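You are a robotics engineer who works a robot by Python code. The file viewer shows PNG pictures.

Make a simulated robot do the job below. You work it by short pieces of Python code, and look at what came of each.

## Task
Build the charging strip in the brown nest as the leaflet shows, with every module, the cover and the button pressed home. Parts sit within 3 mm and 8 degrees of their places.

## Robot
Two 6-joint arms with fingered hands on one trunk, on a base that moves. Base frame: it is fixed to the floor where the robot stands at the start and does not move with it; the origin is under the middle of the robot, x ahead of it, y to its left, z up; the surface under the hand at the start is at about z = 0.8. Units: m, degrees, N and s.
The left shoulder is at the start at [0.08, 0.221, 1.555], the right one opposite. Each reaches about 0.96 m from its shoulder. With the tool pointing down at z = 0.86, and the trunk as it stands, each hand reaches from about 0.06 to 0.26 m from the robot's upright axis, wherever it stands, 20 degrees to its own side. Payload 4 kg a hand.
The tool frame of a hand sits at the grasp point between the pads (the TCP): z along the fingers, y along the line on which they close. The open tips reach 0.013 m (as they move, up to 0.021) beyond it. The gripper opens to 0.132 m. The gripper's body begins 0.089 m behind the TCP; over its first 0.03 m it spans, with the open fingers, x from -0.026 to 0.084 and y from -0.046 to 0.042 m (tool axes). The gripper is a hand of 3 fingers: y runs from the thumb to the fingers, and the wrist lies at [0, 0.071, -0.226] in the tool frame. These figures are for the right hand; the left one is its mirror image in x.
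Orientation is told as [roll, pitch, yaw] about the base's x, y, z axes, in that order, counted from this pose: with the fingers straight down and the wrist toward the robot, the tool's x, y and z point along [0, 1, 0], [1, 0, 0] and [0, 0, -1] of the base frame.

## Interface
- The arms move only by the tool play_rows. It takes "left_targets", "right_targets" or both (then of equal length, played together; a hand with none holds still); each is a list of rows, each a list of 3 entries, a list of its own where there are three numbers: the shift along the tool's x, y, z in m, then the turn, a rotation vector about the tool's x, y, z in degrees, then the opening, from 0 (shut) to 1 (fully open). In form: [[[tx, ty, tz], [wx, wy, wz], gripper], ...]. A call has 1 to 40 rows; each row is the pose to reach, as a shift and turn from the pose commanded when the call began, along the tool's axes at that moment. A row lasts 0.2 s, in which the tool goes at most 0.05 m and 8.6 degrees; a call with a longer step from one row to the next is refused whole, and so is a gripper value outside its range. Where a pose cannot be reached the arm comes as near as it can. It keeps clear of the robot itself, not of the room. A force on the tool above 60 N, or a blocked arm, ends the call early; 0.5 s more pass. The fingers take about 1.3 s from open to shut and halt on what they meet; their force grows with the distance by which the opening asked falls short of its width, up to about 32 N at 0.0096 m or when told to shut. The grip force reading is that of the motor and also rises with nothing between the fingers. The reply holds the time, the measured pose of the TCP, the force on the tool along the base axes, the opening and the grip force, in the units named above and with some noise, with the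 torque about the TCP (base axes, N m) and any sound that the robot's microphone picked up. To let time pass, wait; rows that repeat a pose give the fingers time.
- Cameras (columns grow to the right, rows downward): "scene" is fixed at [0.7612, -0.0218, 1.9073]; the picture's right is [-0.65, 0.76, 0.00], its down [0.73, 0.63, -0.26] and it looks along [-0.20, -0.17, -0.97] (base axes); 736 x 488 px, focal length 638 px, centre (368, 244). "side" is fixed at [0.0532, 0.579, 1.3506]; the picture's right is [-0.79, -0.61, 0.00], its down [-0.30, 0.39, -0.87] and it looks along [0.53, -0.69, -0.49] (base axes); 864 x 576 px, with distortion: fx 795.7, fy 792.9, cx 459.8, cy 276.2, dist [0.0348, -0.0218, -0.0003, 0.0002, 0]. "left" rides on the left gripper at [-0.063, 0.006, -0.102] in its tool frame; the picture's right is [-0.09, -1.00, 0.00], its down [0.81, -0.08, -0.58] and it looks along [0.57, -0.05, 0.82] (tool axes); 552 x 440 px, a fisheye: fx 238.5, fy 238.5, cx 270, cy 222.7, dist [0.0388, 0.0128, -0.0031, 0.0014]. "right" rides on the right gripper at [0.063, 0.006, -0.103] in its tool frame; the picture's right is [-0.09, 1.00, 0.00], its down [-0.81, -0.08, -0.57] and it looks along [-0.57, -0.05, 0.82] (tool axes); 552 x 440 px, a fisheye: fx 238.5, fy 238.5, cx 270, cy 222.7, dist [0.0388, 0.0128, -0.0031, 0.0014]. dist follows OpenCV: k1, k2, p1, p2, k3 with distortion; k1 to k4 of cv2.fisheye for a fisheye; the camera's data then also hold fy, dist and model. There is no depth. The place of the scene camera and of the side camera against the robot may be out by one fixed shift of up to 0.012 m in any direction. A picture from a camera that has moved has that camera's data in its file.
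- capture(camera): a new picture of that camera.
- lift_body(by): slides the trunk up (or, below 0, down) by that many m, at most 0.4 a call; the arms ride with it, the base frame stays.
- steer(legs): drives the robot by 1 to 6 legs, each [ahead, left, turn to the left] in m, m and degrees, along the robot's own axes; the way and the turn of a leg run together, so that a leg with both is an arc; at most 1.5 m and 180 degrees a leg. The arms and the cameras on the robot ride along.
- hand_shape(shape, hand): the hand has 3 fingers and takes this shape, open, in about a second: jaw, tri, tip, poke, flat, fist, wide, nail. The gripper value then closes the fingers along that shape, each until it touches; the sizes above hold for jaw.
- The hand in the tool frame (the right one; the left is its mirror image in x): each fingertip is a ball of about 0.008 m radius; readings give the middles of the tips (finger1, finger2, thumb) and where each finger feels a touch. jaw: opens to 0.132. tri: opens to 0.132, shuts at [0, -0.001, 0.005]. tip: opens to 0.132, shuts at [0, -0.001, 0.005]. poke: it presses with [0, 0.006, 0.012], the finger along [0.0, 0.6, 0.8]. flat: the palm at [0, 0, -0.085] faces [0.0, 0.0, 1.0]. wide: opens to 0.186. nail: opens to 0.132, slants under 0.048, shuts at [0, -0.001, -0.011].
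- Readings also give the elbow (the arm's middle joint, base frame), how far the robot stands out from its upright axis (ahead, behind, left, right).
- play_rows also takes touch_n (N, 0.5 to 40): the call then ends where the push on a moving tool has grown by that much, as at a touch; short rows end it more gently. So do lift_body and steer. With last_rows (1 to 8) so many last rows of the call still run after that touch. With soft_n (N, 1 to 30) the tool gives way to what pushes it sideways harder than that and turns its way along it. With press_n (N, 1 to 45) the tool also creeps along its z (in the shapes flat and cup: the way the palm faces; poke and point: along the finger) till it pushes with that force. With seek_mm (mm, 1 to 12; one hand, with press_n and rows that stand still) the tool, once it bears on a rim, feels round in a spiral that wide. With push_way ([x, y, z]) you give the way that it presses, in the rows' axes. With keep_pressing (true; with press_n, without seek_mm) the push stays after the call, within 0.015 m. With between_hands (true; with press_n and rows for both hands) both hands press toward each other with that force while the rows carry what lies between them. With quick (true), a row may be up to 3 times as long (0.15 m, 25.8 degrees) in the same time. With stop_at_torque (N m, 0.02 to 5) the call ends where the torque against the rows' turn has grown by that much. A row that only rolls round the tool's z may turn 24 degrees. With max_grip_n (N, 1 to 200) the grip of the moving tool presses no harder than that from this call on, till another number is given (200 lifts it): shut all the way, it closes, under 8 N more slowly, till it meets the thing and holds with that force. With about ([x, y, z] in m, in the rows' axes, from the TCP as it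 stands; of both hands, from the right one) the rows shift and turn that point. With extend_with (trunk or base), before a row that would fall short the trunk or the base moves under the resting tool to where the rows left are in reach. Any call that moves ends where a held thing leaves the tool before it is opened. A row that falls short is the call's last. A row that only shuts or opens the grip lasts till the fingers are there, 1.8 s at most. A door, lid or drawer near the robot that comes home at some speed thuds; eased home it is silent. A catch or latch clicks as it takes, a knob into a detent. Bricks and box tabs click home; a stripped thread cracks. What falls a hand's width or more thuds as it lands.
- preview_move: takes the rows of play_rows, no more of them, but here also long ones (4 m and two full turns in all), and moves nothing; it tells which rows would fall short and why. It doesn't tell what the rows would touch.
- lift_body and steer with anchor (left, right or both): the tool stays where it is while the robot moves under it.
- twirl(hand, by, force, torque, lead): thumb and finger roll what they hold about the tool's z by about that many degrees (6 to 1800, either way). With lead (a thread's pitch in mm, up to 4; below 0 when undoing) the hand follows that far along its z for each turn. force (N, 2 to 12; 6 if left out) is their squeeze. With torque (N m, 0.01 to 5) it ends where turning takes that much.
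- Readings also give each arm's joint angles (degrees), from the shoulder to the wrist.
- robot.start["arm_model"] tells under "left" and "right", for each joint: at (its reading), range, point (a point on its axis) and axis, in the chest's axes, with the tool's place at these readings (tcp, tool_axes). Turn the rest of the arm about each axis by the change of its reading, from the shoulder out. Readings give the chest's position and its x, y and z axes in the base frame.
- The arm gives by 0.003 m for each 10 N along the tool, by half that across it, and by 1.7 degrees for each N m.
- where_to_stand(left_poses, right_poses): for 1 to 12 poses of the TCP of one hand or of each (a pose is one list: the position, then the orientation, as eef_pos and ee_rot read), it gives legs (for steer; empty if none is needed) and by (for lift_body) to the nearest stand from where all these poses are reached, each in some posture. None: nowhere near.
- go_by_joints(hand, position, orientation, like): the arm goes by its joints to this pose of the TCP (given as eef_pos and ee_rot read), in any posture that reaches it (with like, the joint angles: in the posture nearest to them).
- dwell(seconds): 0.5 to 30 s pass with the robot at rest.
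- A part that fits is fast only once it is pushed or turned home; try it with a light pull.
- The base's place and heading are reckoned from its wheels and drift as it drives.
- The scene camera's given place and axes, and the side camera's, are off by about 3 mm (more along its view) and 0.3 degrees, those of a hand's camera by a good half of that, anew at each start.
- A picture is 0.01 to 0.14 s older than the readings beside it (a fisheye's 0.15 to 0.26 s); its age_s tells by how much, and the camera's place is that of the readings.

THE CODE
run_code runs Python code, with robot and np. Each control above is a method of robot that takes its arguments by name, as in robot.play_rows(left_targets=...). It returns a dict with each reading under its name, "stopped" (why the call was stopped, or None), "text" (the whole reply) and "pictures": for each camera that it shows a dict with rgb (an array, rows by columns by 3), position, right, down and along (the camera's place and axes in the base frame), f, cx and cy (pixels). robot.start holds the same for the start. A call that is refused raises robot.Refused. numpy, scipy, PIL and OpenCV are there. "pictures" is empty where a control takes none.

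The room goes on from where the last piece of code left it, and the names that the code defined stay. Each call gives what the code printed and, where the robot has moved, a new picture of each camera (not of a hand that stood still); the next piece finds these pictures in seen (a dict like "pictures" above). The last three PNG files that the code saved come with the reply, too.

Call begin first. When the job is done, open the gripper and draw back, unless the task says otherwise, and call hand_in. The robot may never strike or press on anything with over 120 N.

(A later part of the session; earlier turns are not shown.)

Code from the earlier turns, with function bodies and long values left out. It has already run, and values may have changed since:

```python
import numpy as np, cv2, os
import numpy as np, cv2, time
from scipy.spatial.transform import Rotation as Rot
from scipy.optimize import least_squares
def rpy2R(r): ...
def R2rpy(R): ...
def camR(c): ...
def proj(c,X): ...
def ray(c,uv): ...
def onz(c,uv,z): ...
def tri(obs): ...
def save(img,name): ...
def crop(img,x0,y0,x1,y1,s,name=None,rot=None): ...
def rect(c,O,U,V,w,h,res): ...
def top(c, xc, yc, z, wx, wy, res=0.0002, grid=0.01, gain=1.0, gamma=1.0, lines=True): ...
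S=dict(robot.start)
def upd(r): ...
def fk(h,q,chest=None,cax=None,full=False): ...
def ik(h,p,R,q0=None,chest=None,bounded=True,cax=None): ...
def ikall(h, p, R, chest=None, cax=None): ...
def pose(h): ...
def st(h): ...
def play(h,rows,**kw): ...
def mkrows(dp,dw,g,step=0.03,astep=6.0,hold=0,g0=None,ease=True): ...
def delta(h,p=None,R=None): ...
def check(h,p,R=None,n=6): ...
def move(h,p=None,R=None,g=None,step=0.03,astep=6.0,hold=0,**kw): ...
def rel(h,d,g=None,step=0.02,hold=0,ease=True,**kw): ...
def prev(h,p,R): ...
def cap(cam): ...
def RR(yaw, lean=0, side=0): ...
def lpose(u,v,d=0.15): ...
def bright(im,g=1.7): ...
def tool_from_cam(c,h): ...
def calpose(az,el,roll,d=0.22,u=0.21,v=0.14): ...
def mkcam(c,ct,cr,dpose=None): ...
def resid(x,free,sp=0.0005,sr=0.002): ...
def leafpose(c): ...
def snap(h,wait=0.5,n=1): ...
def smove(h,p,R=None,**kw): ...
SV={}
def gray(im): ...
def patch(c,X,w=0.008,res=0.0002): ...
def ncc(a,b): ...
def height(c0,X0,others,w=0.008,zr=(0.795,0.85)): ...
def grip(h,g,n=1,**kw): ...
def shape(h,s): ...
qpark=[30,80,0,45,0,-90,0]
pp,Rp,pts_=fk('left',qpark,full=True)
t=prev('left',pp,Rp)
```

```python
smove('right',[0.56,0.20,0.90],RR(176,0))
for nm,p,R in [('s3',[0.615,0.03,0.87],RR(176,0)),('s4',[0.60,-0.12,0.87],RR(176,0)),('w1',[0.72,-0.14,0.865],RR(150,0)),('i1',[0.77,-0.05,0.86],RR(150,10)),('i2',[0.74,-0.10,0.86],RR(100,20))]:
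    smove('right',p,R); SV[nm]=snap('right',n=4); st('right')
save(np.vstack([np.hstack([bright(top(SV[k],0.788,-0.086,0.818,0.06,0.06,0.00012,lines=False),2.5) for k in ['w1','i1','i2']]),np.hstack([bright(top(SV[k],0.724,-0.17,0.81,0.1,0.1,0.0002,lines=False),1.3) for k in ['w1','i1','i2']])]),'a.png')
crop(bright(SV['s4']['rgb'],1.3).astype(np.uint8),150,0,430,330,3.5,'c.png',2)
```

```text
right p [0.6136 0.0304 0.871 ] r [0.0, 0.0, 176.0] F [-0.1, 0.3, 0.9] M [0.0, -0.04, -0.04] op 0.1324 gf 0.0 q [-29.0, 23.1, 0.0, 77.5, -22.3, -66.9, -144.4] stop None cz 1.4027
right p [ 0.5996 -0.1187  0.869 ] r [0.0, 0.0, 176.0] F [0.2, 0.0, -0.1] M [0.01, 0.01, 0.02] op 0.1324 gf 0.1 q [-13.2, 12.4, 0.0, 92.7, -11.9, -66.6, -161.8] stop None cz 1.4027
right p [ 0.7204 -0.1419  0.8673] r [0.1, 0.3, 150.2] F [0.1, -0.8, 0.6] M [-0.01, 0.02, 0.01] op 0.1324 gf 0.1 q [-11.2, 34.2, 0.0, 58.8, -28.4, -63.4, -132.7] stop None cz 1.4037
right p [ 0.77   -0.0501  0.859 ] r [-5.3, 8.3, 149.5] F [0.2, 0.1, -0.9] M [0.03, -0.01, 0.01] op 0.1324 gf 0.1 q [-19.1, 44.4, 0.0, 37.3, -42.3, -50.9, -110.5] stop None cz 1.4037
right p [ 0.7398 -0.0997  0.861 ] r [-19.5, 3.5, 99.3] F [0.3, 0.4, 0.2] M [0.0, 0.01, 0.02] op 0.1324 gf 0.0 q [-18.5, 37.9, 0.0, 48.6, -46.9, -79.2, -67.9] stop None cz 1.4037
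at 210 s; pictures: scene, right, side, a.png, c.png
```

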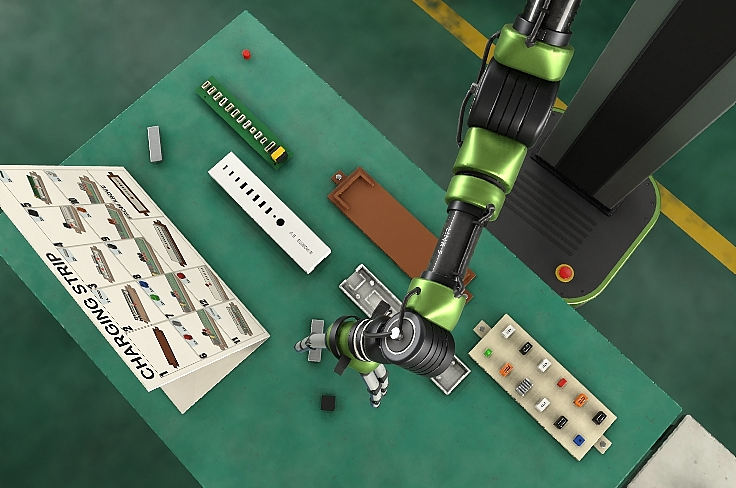

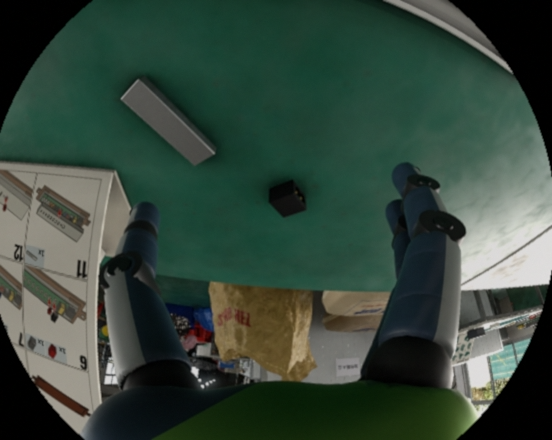

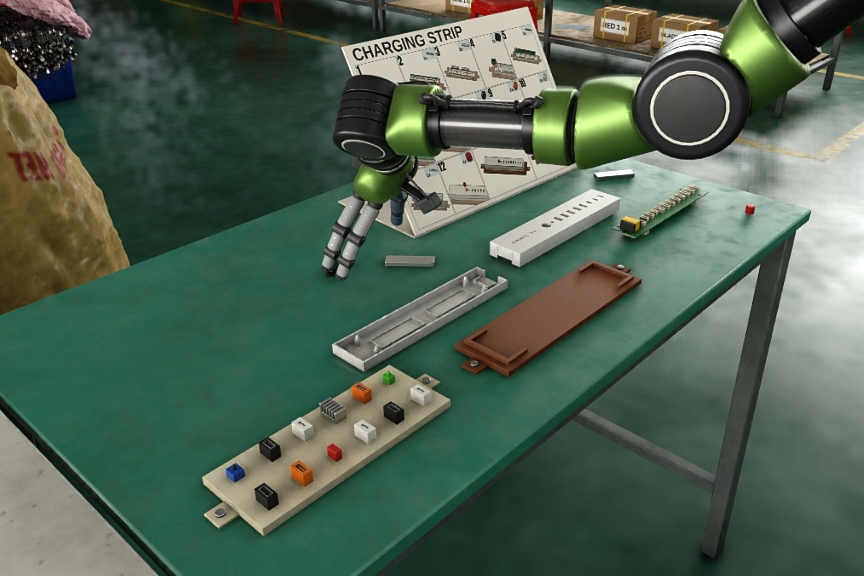

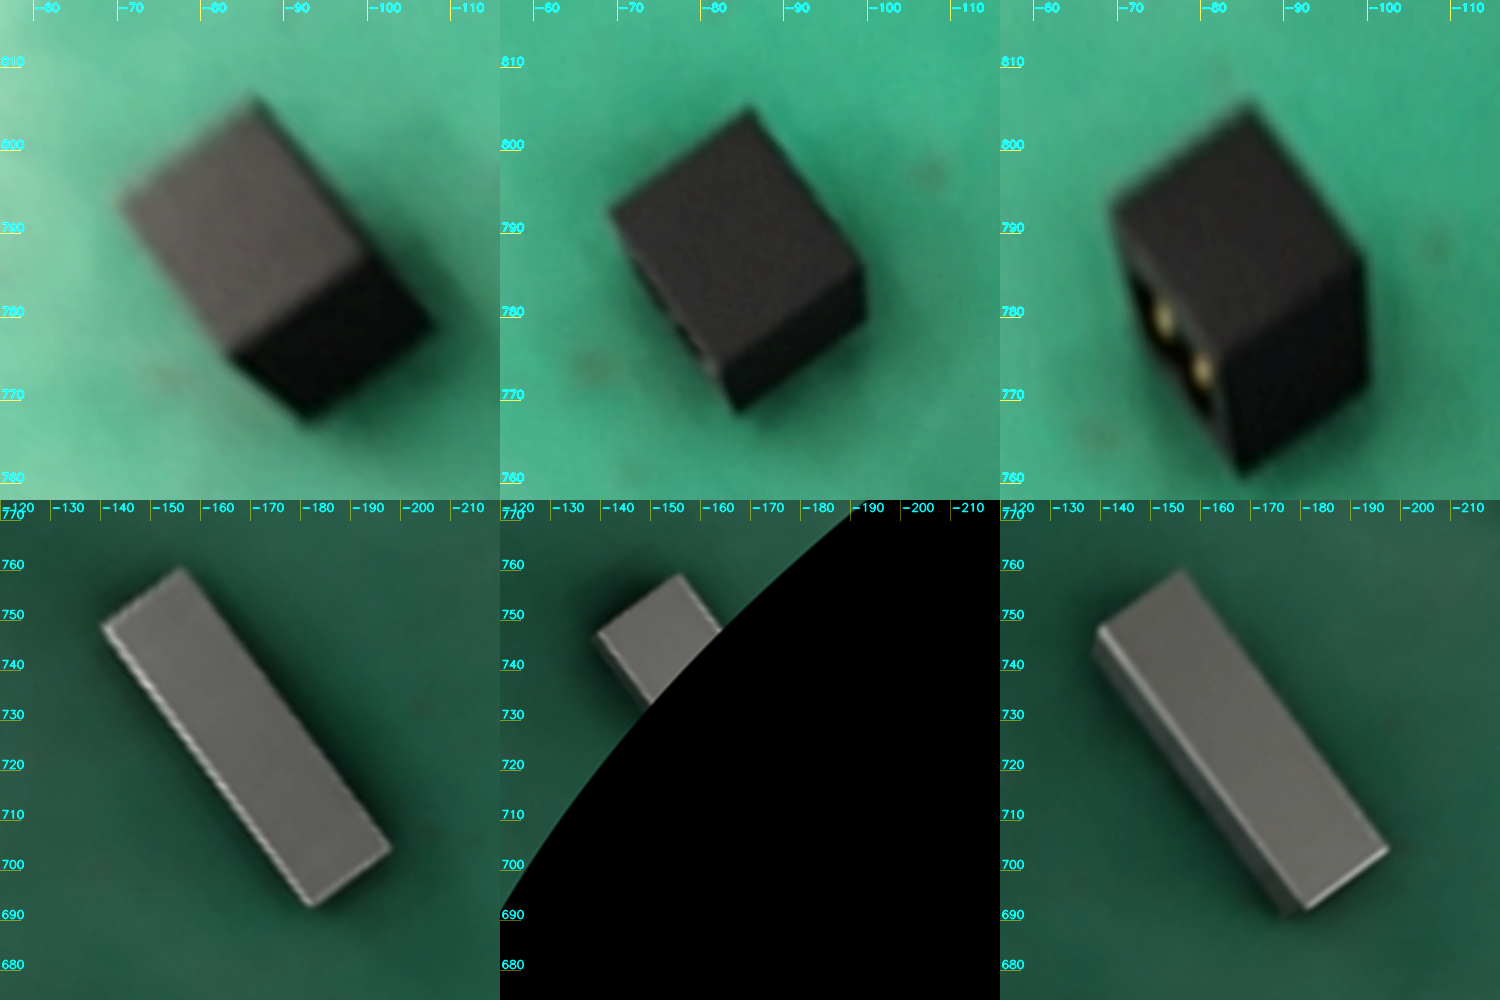

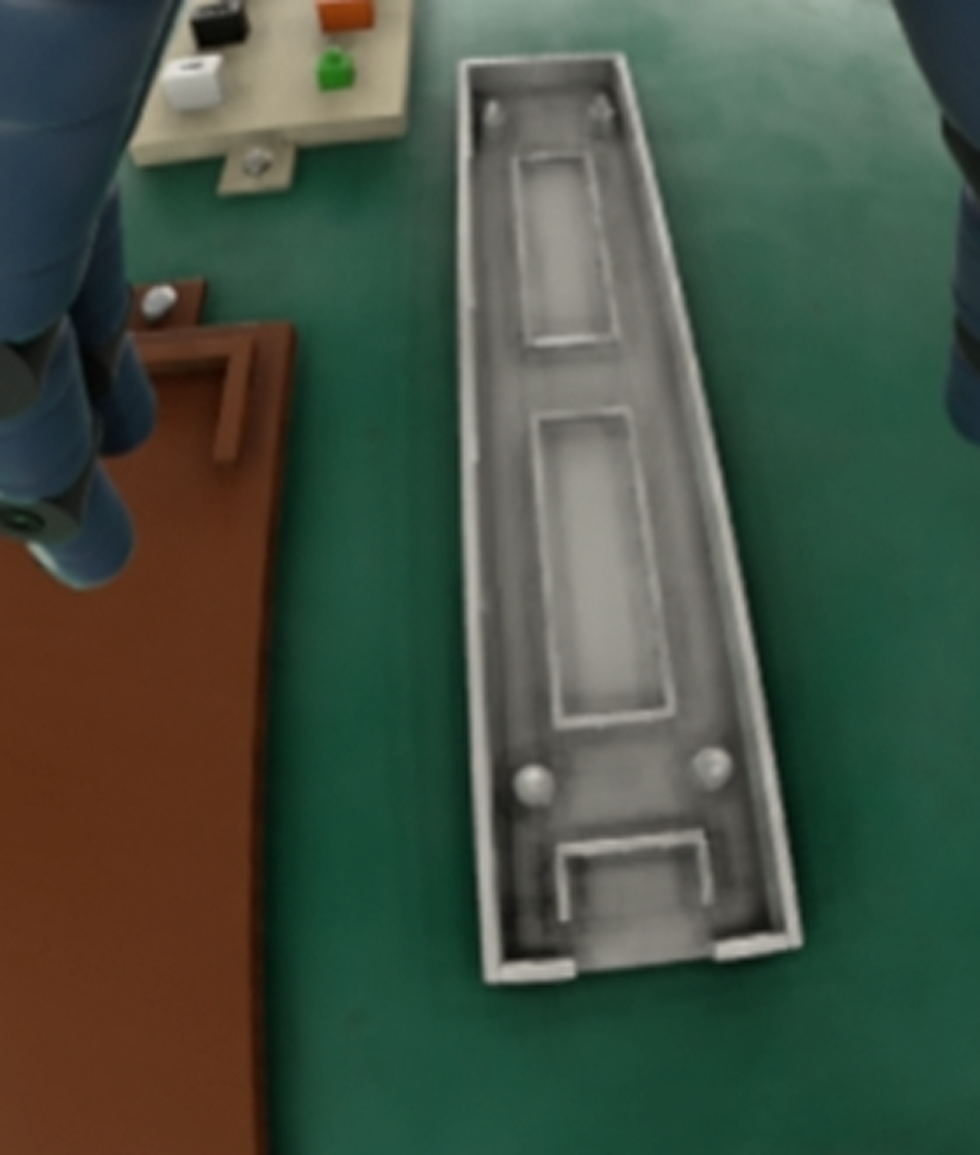

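```python
lib4 = r'''
from scipy.ndimage import map_coordinates, gaussian_filter
def Rz(d): return Rot.from_euler('z',d,degrees=True).as_matrix()
def W(fr,pts):
    # fr=(x,y,yaw): object coords (a across,l along) in mm, z in mm absolute -> base m
    return np.array(pts,float)/1000@Rz(fr[2]).T+np.array([fr[0],fr[1],0])/1000
def chan(c,mode):
    key='_ch'+str(mode)
    if key not in c or c.get(key+'id')!=id(c['rgb']):
        im=(c['rgb'].astype(np.float32)/255)
        if mode=='g': g=im.mean(2)
        elif mode=='lin': g=(im**2.2).mean(2)**1.0*2
        else: g=im@np.array(mode,np.float32)
        c[key]=gaussian_filter(g,0.5); c[key+'id']=id(c['rgb'])
    return c[key]
def openmask(c,uv):
    u,v=uv[:,0],uv[:,1]
    ok=(np.hypot(u-276,v-220)<268)&(u>4)&(v>4)&(u<547)&(v<372)
    if 'mask' in c: return ok&~c['mask'][np.clip(v,0,439).astype(int),np.clip(u,0,551).astype(int)]
    if c.get('op',0.132)>0.12:
        ok&=~((v>195)&(u>92)&(u<165+np.clip(v-290,0,99)*0.45))
        ok&=~((v>157)&(u>383-np.clip(v-290,0,99)*0.35)&(u<470))
    return ok
def fitm(views,segfn,p0,free,search=(4,2.5,1.5),ds=0.002,voff=None,thr=0.012,verbose=True,prior=None):
    """segfn(p,c)-> list of (P0,P1,kind,channel); kind: +1 left brighter, -1 left darker, 0 any edge, 2 bright ridge, -2 dark ridge"""
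    p=dict(p0); nv=len(views); off=np.zeros((nv,3))
    for sr in search:
        M=[]
        for vi,c in enumerate(views):
            segs=segfn(p,c); rec=[]
            for si,(A,B,kind,ch) in enumerate(segs):
                if kind is None: continue
                n=max(2,int(np.linalg.norm(B-A)/ds)); t=(np.arange(n)+.5)/n
                X=A+t[:,None]*(B-A)-off[vi]; uv=proj(c,X); tg=proj(c,X+(B-A)/np.linalg.norm(B-A)*1e-4)-uv
                tg/=np.linalg.norm(tg,axis=1,keepdims=True); nr=np.c_[tg[:,1],-tg[:,0]]
                ok=openmask(c,uv) if c.get('model')=='fisheye' else np.ones(n,bool)
                ss=np.arange(-sr-1.5,sr+1.51,0.25); g=chan(c,ch); pr=0
                for k in (-0.7,0,0.7):
                    Q=uv[:,None]+ss[None,:,None]*nr[:,None]+k*tg[:,None]
                    pr=pr+map_coordinates(g,[Q[...,1]-PIX,Q[...,0]-PIX],order=1,mode='nearest')/3
                if abs(kind)==2: d=(2*pr[:,6:-6]-pr[:,:-12]-pr[:,12:])*np.sign(kind)/2
                else:
                    d=(pr[:,9:-3]-pr[:,3:-9])/1.5; d=np.abs(d) if kind==0 else d*kind
                s2=ss[6:-6]; j=d.argmax(1); i=np.arange(n); ok&=(j>0)&(j<len(s2)-1)&(d[i,j]>thr)
                j=np.clip(j,1,len(s2)-2); den=d[i,j-1]-2*d[i,j]+d[i,j+1]
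                e=s2[j]+0.25*0.5*(d[i,j-1]-d[i,j+1])/np.where(np.abs(den)<1e-9,-1e-9,den)
                for k in np.where(ok)[0]: rec.append((si,t[k],*(uv[k]+e[k]*nr[k]),*nr[k]))
            M.append(np.array(rec).reshape(-1,6))
        def f(x):
            q=dict(p); q.update(zip(free,x[:len(free)])); out=[]
            o=x[len(free):].reshape(-1,3)/1000 if voff else off
            for vi,c in enumerate(views):
                m=M[vi]
                if not len(m): continue
                segs=segfn(q,c); A=np.array([s[0] for s in segs]); B=np.array([s[1] for s in segs]); si=m[:,0].astype(int)
                uv=proj(c,A[si]+m[:,1:2]*(B[si]-A[si])-o[vi]); out.append(((uv-m[:,2:4])*m[:,4:6]).sum(1))
            if voff: out.append(o.ravel()*1000/voff*1.0)
            out.append(np.array([(q[k]-p0[k])/(prior or {}).get(k,30.) for k in free]))
            return np.concatenate(out)
        x0=np.r_[[p[k] for k in free],off.ravel()*1000 if voff else []]
        s=least_squares(f,x0,loss='soft_l1',f_scale=0.3,max_nfev=25)
        p.update(zip(free,map(float,s.x[:len(free)])))
        if voff: off=s.x[len(free):].reshape(-1,3)/1000
    n=sum(len(m) for m in M); p['_n']=n; p['_e']=float(np.median(np.abs(s.fun[:n]))) if n else 9; p['_off']=off; p['_M']=M
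    if verbose: print({k:round(p[k],2) for k in free},'n',[len(m) for m in M],'med',round(p['_e'],2),(off*1000).round(1).tolist() if voff else '')
    return p
PIX=0.0
def rectsegs(fr,a0,a1,l0,l1,z,kind,ch='g',sides='NESW',inset=0.8):
    # counter-clockwise from above, so left = inside.  N: +l end, S: -l end, E: +a side, W: -a side
    P=lambda a,l: W(fr,[a,l,z]); i=inset
    d={'S':(P(a0+i,l0),P(a1-i,l0)),'E':(P(a1,l0+i),P(a1,l1-i)),'N':(P(a1-i,l1),P(a0+i,l1)),'W':(P(a0,l1-i),P(a0,l0+i))}
    return [(d[k][0],d[k][1],kind,ch) for k in sides]
def overlay(c,segs,s=4,pad=15,gain=1.3,off=0,box=None,M=None,rot=0,gamma=1.0,maxw=1500):
    U_=[proj(c,A+np.linspace(0,1,12)[:,None]*(B-A)-off) for A,B,*_ in segs]
    if box is None:
        al=np.vstack(U_); H,Wd=c['rgb'].shape[:2]
        x0,y0=np.maximum(al.min(0)-pad,0).astype(int); x1,y1=np.minimum(al.max(0)+pad,[Wd,H]).astype(int)
    else: x0,y0,x1,y1=box
    s=min(s,maxw/(x1-x0),maxw/(y1-y0))
    im=np.clip(255*(crop(c['rgb'],x0,y0,x1,y1,s)/255.*gain)**gamma,0,255).astype(np.uint8).copy()
    for u,sg in zip(U_,segs):
        col=(255,0,255) if len(sg)<3 or sg[2] is not None else (0,255,255)
        cv2.polylines(im,[(((u+.5-PIX-[x0,y0])*s-.5)*16).astype(np.int32)],False,col,1,cv2.LINE_AA,4)
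    if M is not None:
        for m in M: cv2.circle(im,tuple((((m[2:4]+.5-PIX-[x0,y0])*s-.5)*16).astype(int)),16,(255,255,0),-1,cv2.LINE_AA,4)
    return np.ascontiguousarray(np.rot90(im,rot))
def tile(ims,w=1500):
    rows=[];cur=[];cw=0
    for im in ims:
        if cur and cw+im.shape[1]>w: rows.append(cur);cur=[];cw=0
        cur.append(im);cw+=im.shape[1]
    rows.append(cur); Wd=max(sum(i.shape[1] for i in r) for r in rows); out=[]
    for r in rows:
        H=max(i.shape[0] for i in r); a=np.zeros((H,Wd,3),np.uint8); x=0
        for i in r: a[:i.shape[0],x:x+i.shape[1]]=np.clip(i,0,255); x+=i.shape[1]
        out.append(a)
    return np.vstack(out)
'''
open('lib4.py','w').write(lib4); exec(lib4)
def shell_segs(p,c):
    fr=(p['x'],p['y'],p['yaw']); s=[]
    s+=rectsegs(fr,-p['w'],p['w'],-p['L'],p['L'],p['zr'],2,sides='EWS',inset=3)
    for sg in(1,-1): s+=rectsegs(fr,*sorted((sg*12,sg*p['w'])),-p['L'],p['L'],p['zr'],2,sides='N',inset=2.5)
    for lc in (p['l1'],p['l2']): s+=rectsegs(fr,-p['pw'],p['pw'],lc-p['pl'],lc+p['pl'],p['zp'],2,inset=2)
    s+=rectsegs(fr,-p['iw'],p['iw'],p['il'],p['il']+13,p['zi'],2,sides='SEW',inset=2)
    return s
sh0=dict(x=616,y=-69.5,yaw=175.3,w=27,L=129,zr=816,l1=46,l2=-48,pw=11.3,pl=36.3,zp=807,iw=13.3,il=106,zi=809)
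sh0.update(x=615,y=-69.5)
vs=[SV[k] for k in ['s1','s2','s3','s4','n2']]
save(tile([overlay(c,shell_segs(sh0,c),3) for c in vs]),'b.png')
sh=fitm(vs,shell_segs,sh0,list(sh0),search=(4,3,2,1.5),voff=0.5)
save(tile([overlay(c,shell_segs(sh,c),3,off=sh['_off'][i]) for i,c in enumerate(vs)]),'a.png')
os.remove('b.png')
```

```text
{'x': 613.65, 'y': -69.55, 'yaw': 175.3, 'w': 26.63, 'L': 128.09, 'zr': 815.68, 'l1': 44.41, 'l2': -49.89, 'pw': 11.36, 'pl': 36.1, 'zp': 807.3, 'iw': 13.27, 'il': 105.32, 'zi': 810.09} n [427, 463, 254, 471, 399] med 0.18 [[-0.8, 0.9, -0.0], [-0.9, 1.3, -0.0], [0.6, -0.2, -1.1], [0.1, -0.0, 0.3], [0.0, -0.9, 0.1]]
at 210 s; pictures: a.png
```

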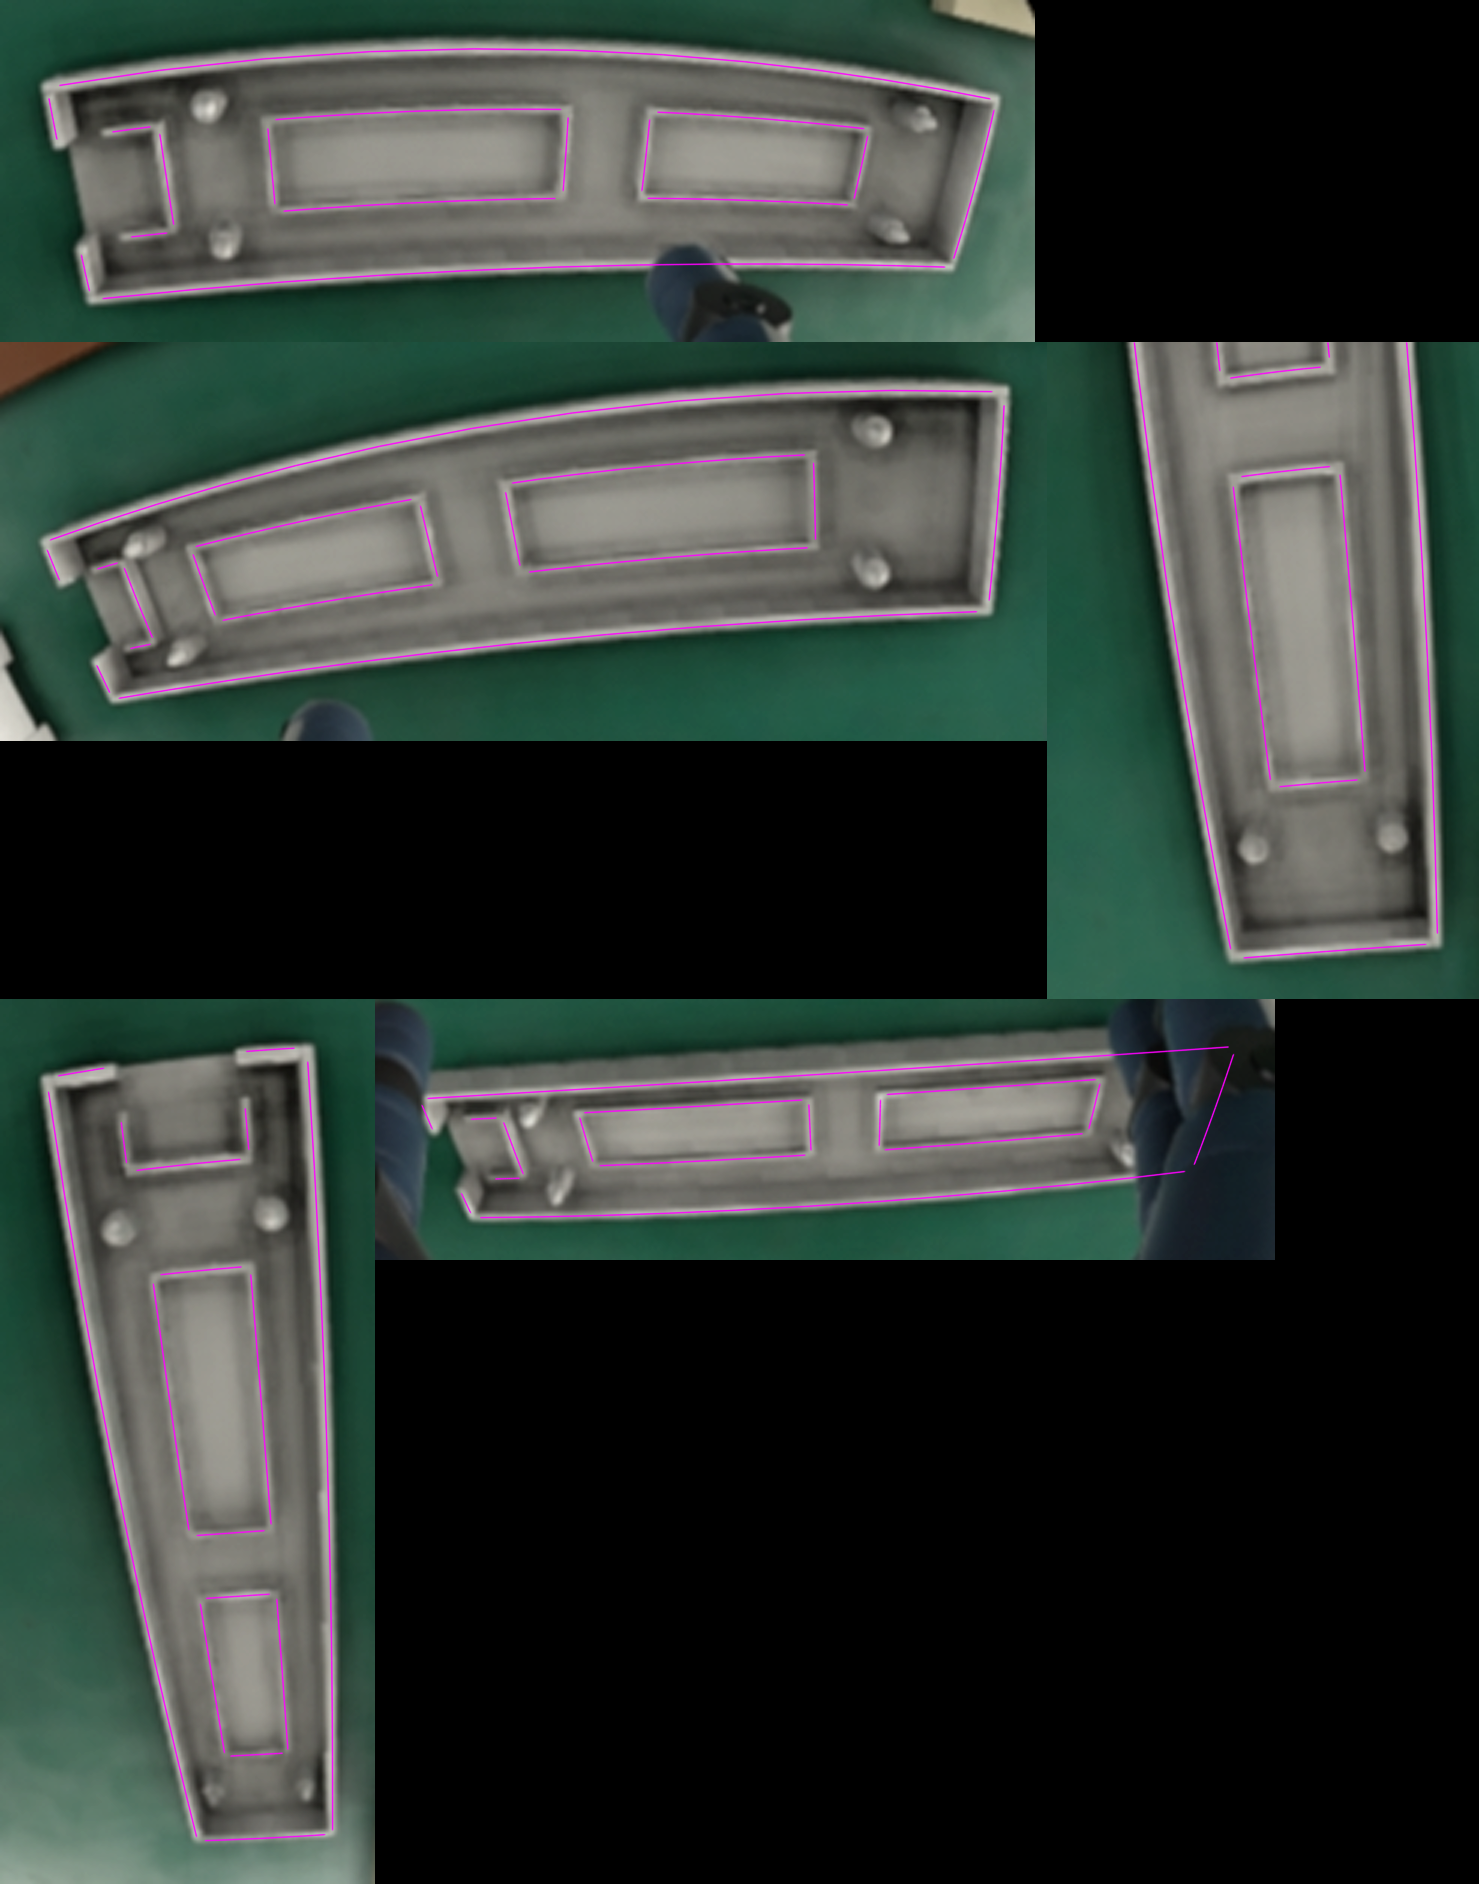

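```python
smove('right',[0.70,0.02,0.88],RR(176,0),g=0.43)
smove('right',[0.70,0.04,0.83],RR(176,0))
r=rel('right',[0,0,-0.025],step=0.001,ease=False,touch_n=2.0); st('right'); print(r['text'])
upd(robot.dwell(seconds=0.6)); st('right'); print(S['right_mean force'],S['right_fingertips'])
rel('right',[0,0,0.03])
save(tile([bright(top(SV['n2'],0.497,-0.065,0.816,0.09,0.075,0.0001),1.8),bright(top(SV['n1'],0.480,-0.295,0.816,0.09,0.075,0.0001),1.8)]),'a.png')
```

```text
STOPPED: stopped in row 19 (right hand): the force on the tool changed by as much as was asked; the commanded pose now lies on the row's line, as far along as the tool got
right p [0.7018 0.0411 0.815 ] r [-0.2, -0.1, 175.9] F [-0.7, 0.1, 0.8] M [-0.01, 0.05, 0.01] op 0.0571 gf 0.2 q [-25.8, 42.8, 0.0, 34.8, -26.8, -44.6, -136.3] stop stopped in row 19 (right hand): the force on the tool changed by as much as was asked; the commanded pose now lies on the row's line, as far along as the tool got cz 1.4027
time_s: 219.8
left_eef_pos: [0.836, 0.6613, 1.4132]
left_ee_rot: [-1.3, -75.0, 31.6]
left_force: [0.4, 0.5, 0.5]
left_moment: [-0.04, -0.02, 0.0]
left_opening: 0.1322
left_grasp_force: 0.2
left_shape: jaw
left_fingertips: [[-0.0128, 0.0738, 0.0052], [0.0117, 0.0736, 0.005], [0.0003, -0.0756, 0.0034]]
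left_joint angles: [30.3, 78.6, 0.0, 48.8, 0.3, -92.2, 0.2]
left_elbow: [0.4039, 0.4091, 1.3681]
right_eef_pos: [0.7018, 0.0411, 0.815]
right_ee_rot: [-0.2, -0.1, 175.9]
right_force: [-0.7, 0.1, 0.8]
right_moment: [-0.01, 0.05, 0.01]
right_opening: 0.0571
right_grasp_force: 0.2
right_shape: jaw
right_fingertips: [[0.0126, 0.0369, 0.0047], [-0.012, 0.0369, 0.0053], [0.0001, -0.0371, 0.0032]]
right_touch: [[0.0137, 0.0362, 0.0143], [-0.0086, 0.0368, 0.0142], -]
right_joint angles: [-25.8, 42.8, 0.0, 34.8, -26.8, -44.6, -136.3]
right_elbow: [0.3329, -0.0995, 1.1524]
right joints allow a turn about the tool's z of: [10.0, -20.0]
trunk travel left (down, up): [-0.656, 0.184]
robot x, y, heading: [0.0006, 0.0002, -0.2]
stands out: [0.875, 0.29, 0.695, 0.314]
chest position: [0.0054, 0.0019, 1.4027]
chest axes: [[1.0, 0.0, -0.0036], [0.0, 1.0, -0.0018], [0.0036, 0.0018, 1.0]]
stopped in row 19 (right hand): the force on the tool changed by as much as was asked; the commanded pose now lies on the row's line, as far along as the tool got
right p [0.701  0.0413 0.8151] r [-0.2, -0.1, 175.9] F [-0.5, -0.2, 1.1] M [0.0, 0.05, 0.01] op 0.0563 gf 0.1 q [-25.8, 42.3, 0.0, 35.7, -26.7, -45.0, -136.5] stop None cz 1.4027
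[-0.09, -0.35, 0.9] [[0.012, 0.0366, 0.0054], [-0.012, 0.0369, 0.0053], [0.0001, -0.0371, 0.0032]]
at 222 s; pictures: scene, right, side, a.png
```

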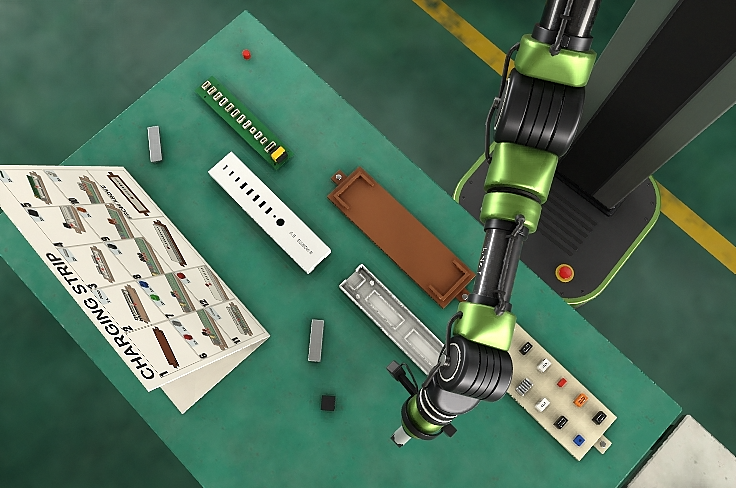

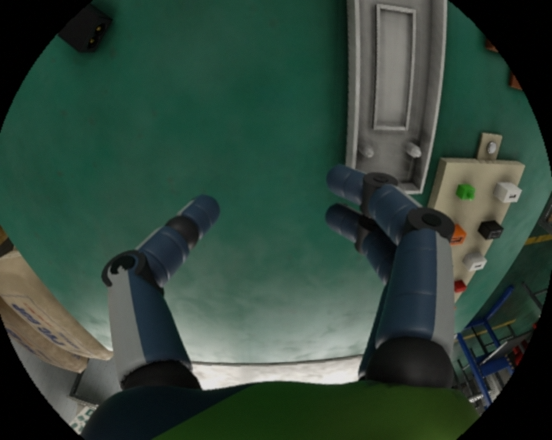

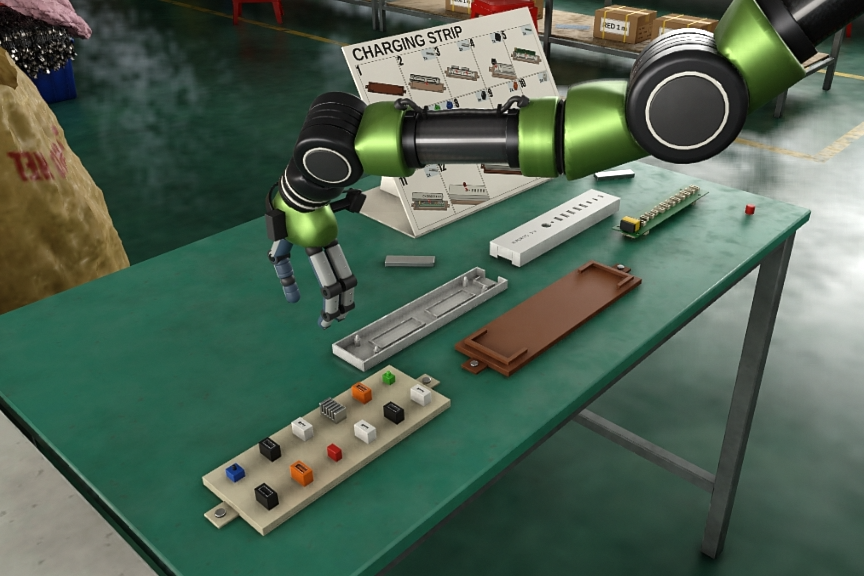

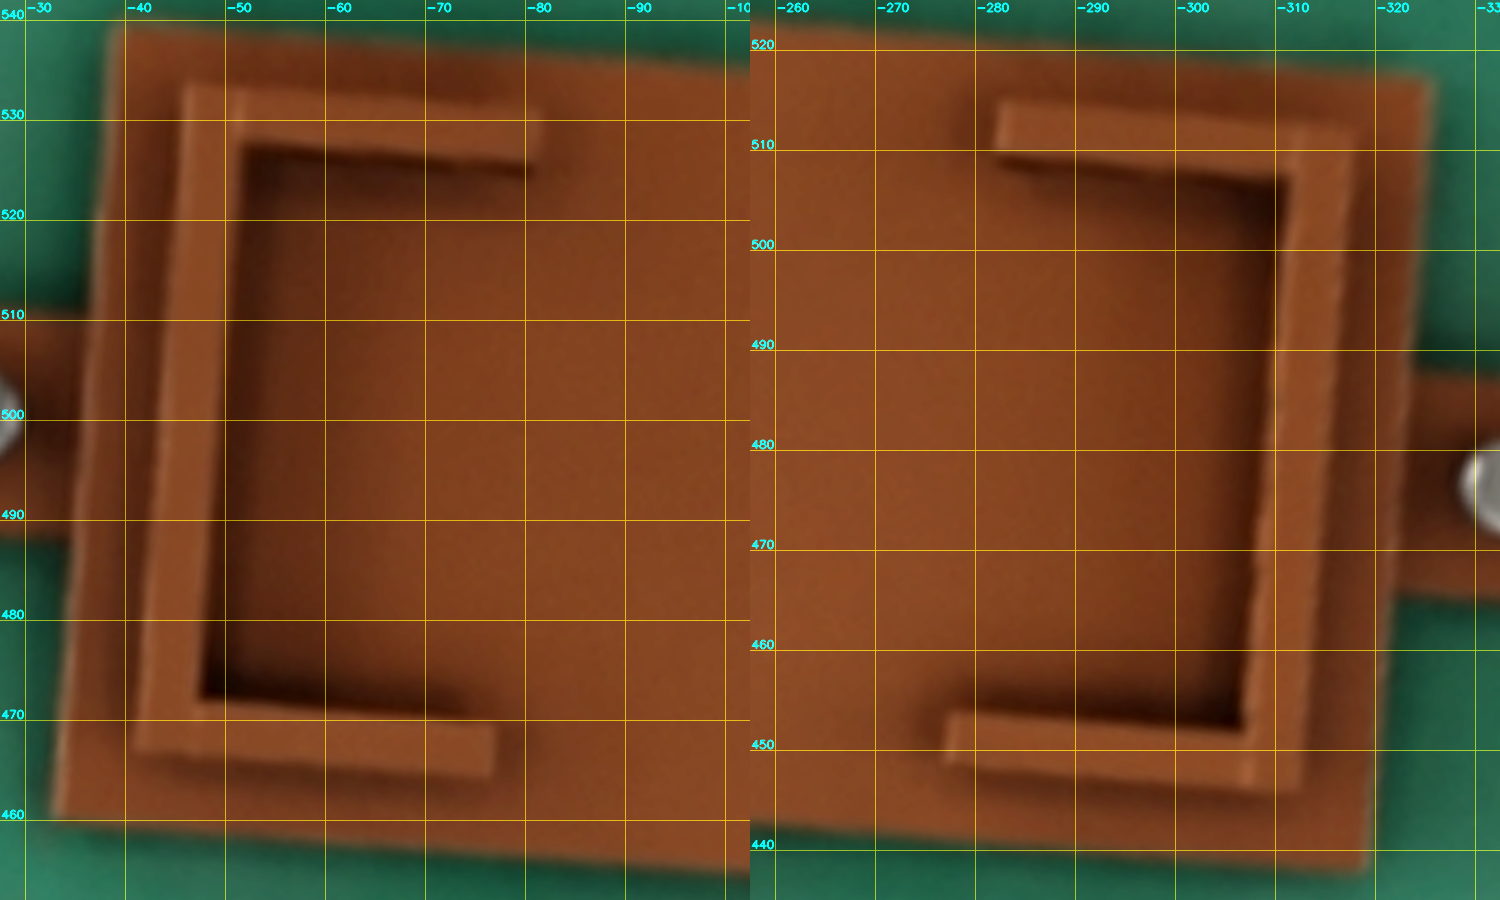

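```python
RG=(1.0,-1.0,0.0)
def nest_segs(p,c):
    fr=(p['x'],p['y'],p['yaw']); s=[]
    for a0,a1,l0,l1,sd in [(-p['W'],p['W'],-p['Lp'],p['Lp'],'EW')]:
        s+=rectsegs(fr,a0,a1,l0,l1,p['z0'],1,RG,sides=sd,inset=3)
    wi,Li,t,z=p['wi'],p['Li'],p['t'],p['z1']; R_=(1.5,0,0)
    s+=rectsegs(fr,-wi,wi,-Li,Li,z,-1,R_,sides='NS',inset=2)
    s+=rectsegs(fr,-wi-t,wi+t,-Li-t,Li+t,z,1,R_,sides='NS',inset=2)
    for l0,l1 in [(-Li,-Li+28),(Li-28,Li)]:
        s+=rectsegs(fr,-wi,wi,l0,l1,z,-1,R_,sides='EW',inset=1.5)
        s+=rectsegs(fr,-wi-t,wi+t,l0,l1,z,1,R_,sides='EW',inset=1.5)
    # plate edges that face the camera show the plate's side: use its lower edge there
    cp=Rz(-fr[2])@(c['position']*1000-[fr[0],fr[1],0])
    if cp[0]>p['W']: s[0]=rectsegs(fr,-p['W'],p['W'],-p['Lp'],p['Lp'],p['z0']-8,1,RG,sides='E',inset=3)[0]
    if cp[0]<-p['W']: s[1]=rectsegs(fr,-p['W'],p['W'],-p['Lp'],p['Lp'],p['z0']-8,1,RG,sides='W',inset=3)[0]
    return s
ne0=dict(x=490,y=-179.4,yaw=-4.5,W=41.5,Lp=143,z0=810,wi=28.3,Li=130.5,t=5.3,z1=816)
smove('right',[0.56,-0.02,0.89],RR(170,0),g=1)
smove('right',[0.50,-0.03,0.87],RR(170,0)); SV['n3']=snap('right',n=3)
smove('right',[0.49,-0.23,0.87],RR(150,0)); SV['n4']=snap('right',n=3); st('right')
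vs=[SV[k] for k in ['n1','n2','n3','n4']]
ne=fitm(vs,nest_segs,ne0,[k for k in ne0 if k!='Lp'],search=(3,2,1.5),voff=0.5,thr=0.008)
save(tile([overlay(c,nest_segs(ne,c),2.5,off=ne['_off'][i],gain=1.8) for i,c in enumerate(vs)]),'a.png')
for cz in [1.53,1.55]:
  q=[-18,17,0,68,-20,-50,-148]
  for p,yaw in [((0.611,-0.11,0.8165),175.3),((0.611,-0.11,0.87),175.3),((0.53,-0.12,0.87),130),((0.52,-0.12,0.87),86),((0.5,-0.14,0.87),40),((0.493,-0.14,0.87),15),((0.493,-0.14,0.86),-4.5),((0.493,-0.14,0.825),-4.5)]:
    q,e=ik('right',np.array(p),RR(yaw),q,chest=[0.005,0,cz]); print(cz,p,yaw,q,round(e,1))
```

```text
right p [ 0.4886 -0.2303  0.872 ] r [0.2, 0.1, 149.7] F [-0.1, 0.3, 0.1] M [0.01, -0.02, 0.03] op 0.1303 gf 0.1 q [-4.3, -4.6, 0.0, 112.8, -22.4, -74.6, -146.0] stop None cz 1.4027
{'x': 490.86, 'y': -179.2, 'yaw': -4.41, 'W': 42.26, 'z0': 808.11, 'wi': 28.27, 'Li': 130.63, 't': 6.02, 'z1': 813.45} n [372, 480, 213, 475] med 0.18 [[0.6, 0.3, 0.5], [0.3, 0.0, 0.1], [-0.5, -0.1, -0.1], [-0.3, -0.2, -1.3]]
1.53 (0.611, -0.11, 0.8165) 175.3 [ -14.2   20.4    0.    50.1  -21.8  -34.  -146.9] 0.0
1.53 (0.611, -0.11, 0.87) 175.3 [ -14.2   16.4    0.    65.4  -17.2  -44.7 -152.9] 0.0
1.53 (0.53, -0.12, 0.87) 130 [ -21.     9.2    0.    75.3  -39.2  -73.6 -101.2] 0.0
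1.53 (0.52, -0.12, 0.87) 86 [-21.1  16.8   0.   64.9 -36.1 -99.2 -65.2] 0.0
1.53 (0.5, -0.14, 0.87) 40 [ -14.8   19.1    0.    60.9  -17.7 -115.   -28.1] 6.1
1.53 (0.493, -0.14, 0.87) 15 [ -11.6   18.8    0.    59.9   -2.4 -115.    -4. ] 20.6
1.53 (0.493, -0.14, 0.86) -4.5 [  -9.    19.6    0.    58.     9.7 -115.    15. ] 9.5
1.53 (0.493, -0.14, 0.825) -4.5 [  -8.9   22.7    0.    48.     9.2 -109.7   13.4] 0.0
1.55 (0.611, -0.11, 0.8165) 175.3 [ -14.2   23.     0.    42.2  -25.2  -29.1 -142.8] 0.0
1.55 (0.611, -0.11, 0.87) 175.3 [ -14.2   17.5    0.    60.3  -18.5  -41.  -151.1] 0.0
1.55 (0.53, -0.12, 0.87) 130 [-21.   10.    0.   70.8 -40.  -70.8 -98.8] 0.0
1.55 (0.52, -0.12, 0.87) 86 [-21.1  17.9   0.   59.8 -35.7 -95.9 -62.9] 0.0
1.55 (0.5, -0.14, 0.87) 40 [ -14.9   20.7    0.    55.6  -17.1 -112.6  -26.5] 0.0
1.55 (0.493, -0.14, 0.87) 15 [ -11.7   21.     0.    54.6   -2.3 -115.    -3.7] 4.5
1.55 (0.493, -0.14, 0.86) -4.5 [  -8.9   21.2    0.    53.     9.4 -113.2   14. ] 0.0
1.55 (0.493, -0.14, 0.825) -4.5 [  -8.9   25.4    0.    39.8    8.9 -104.3   12.5] 0.0
at 230 s; pictures: scene, right, side, a.png
```

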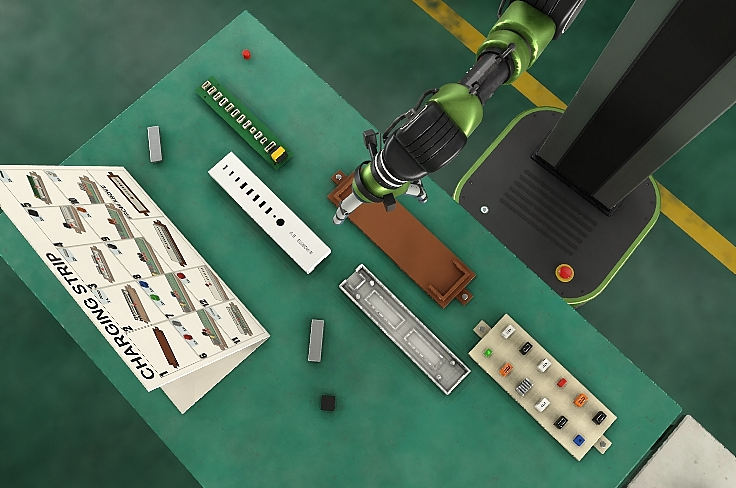

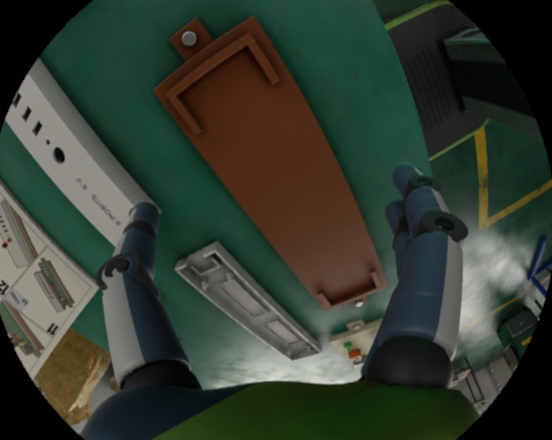

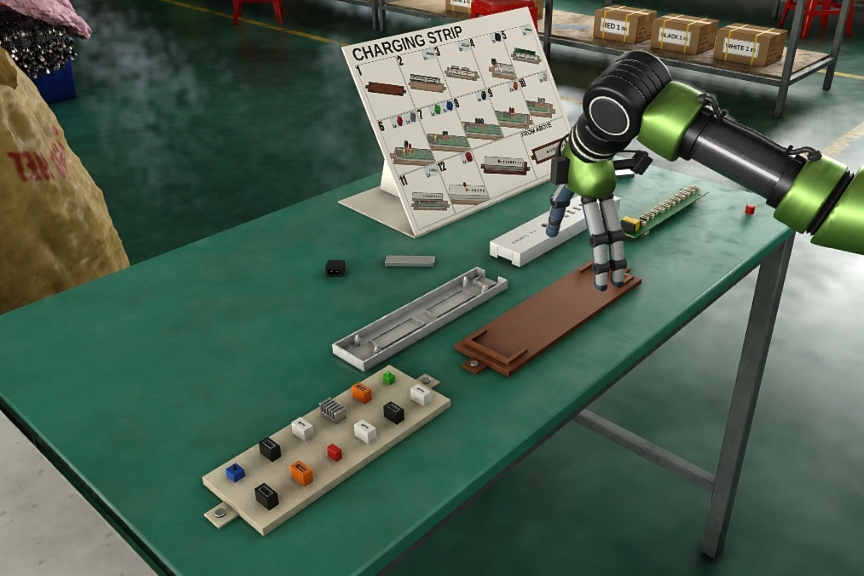

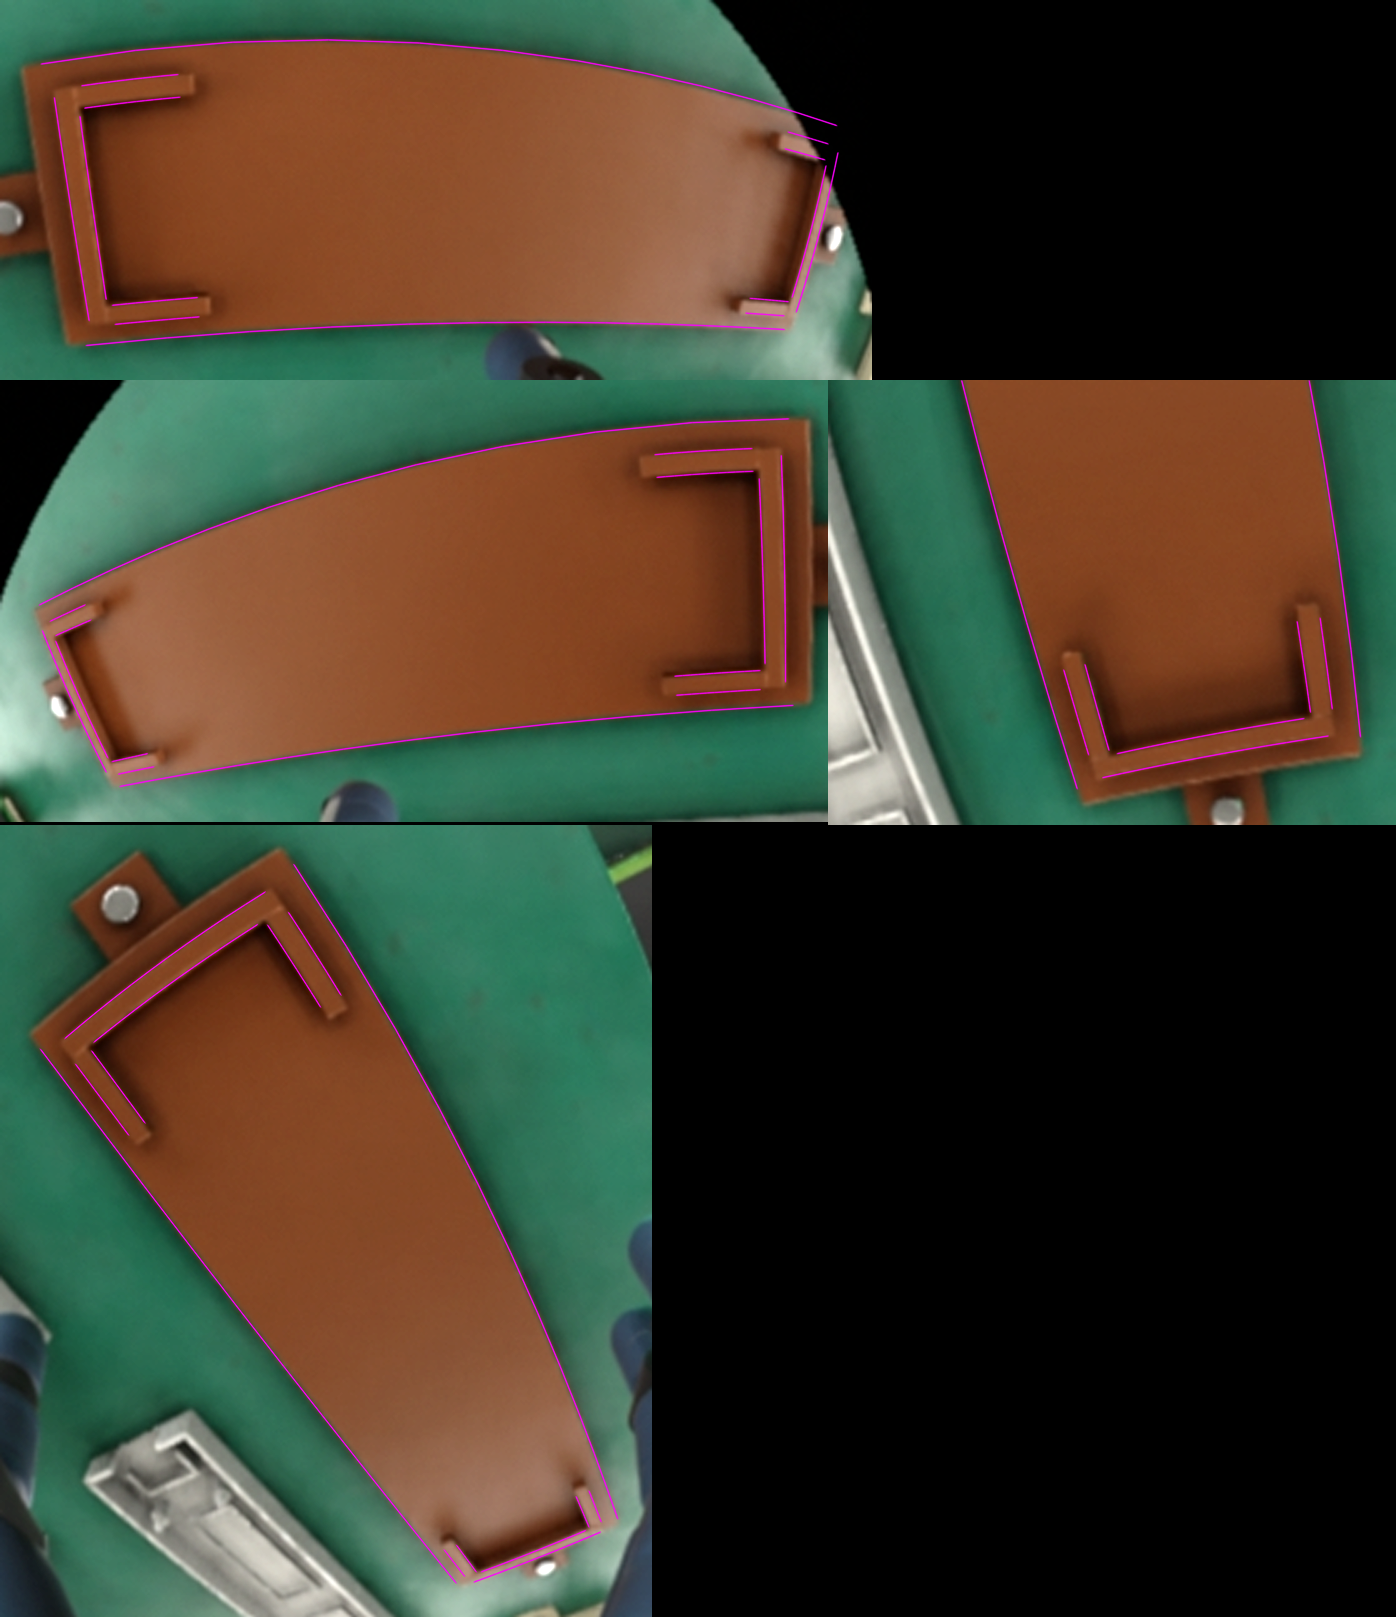

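```python
smove('right',[0.56,-0.13,0.88],RR(170,0))
upd(robot.lift_body(by=1.558-S['chest position'][2],anchor='right')); st('right')
fr=(sh['x'],sh['y'],sh['yaw'])
pg=W(fr,[0,40,850]); smove('right',pg,RR(fr[2]))
c=snap('right',n=2); st('right')
sh1=fitm([c],shell_segs,sh,['x','y','yaw'],search=(4,2,1.5))
sh1b=fitm([c],lambda p,c:shell_segs({**p,'zr':p['zr']+p['dz'],'zp':p['zp']+p['dz'],'zi':p['zi']+p['dz']},c),{**sh1,'dz':0},['x','y','yaw','dz'],search=(2,1.5))
print(c['tp'],R2rpy(c['tR']))
```

```text
right p [ 0.5604 -0.1309  0.8776] r [0.2, -0.2, 169.9] F [-0.5, 0.9, -0.9] M [0.02, -0.02, 0.0] op 0.1303 gf 0.0 q [-14.0, 7.6, 0.0, 74.2, -21.4, -46.3, -146.1] stop None cz 1.5575
right p [ 0.6102 -0.108   0.8513] r [-0.1, 0.2, 175.3] F [-0.6, -0.2, -0.4] M [-0.01, 0.04, -0.01] op 0.1303 gf 0.0 q [-14.5, 18.4, 0.0, 54.8, -20.8, -36.3, -148.1] stop None cz 1.5583
{'x': 613.52, 'y': -70.31, 'yaw': 175.22} n [468] med 0.21 
{'x': 613.49, 'y': -70.44, 'yaw': 175.24, 'dz': 0.5} n [472] med 0.24 
[ 0.6102 -0.108   0.8513] [  0.0109   0.057  175.2425]
at 237 s; pictures: scene, right, left, side
```

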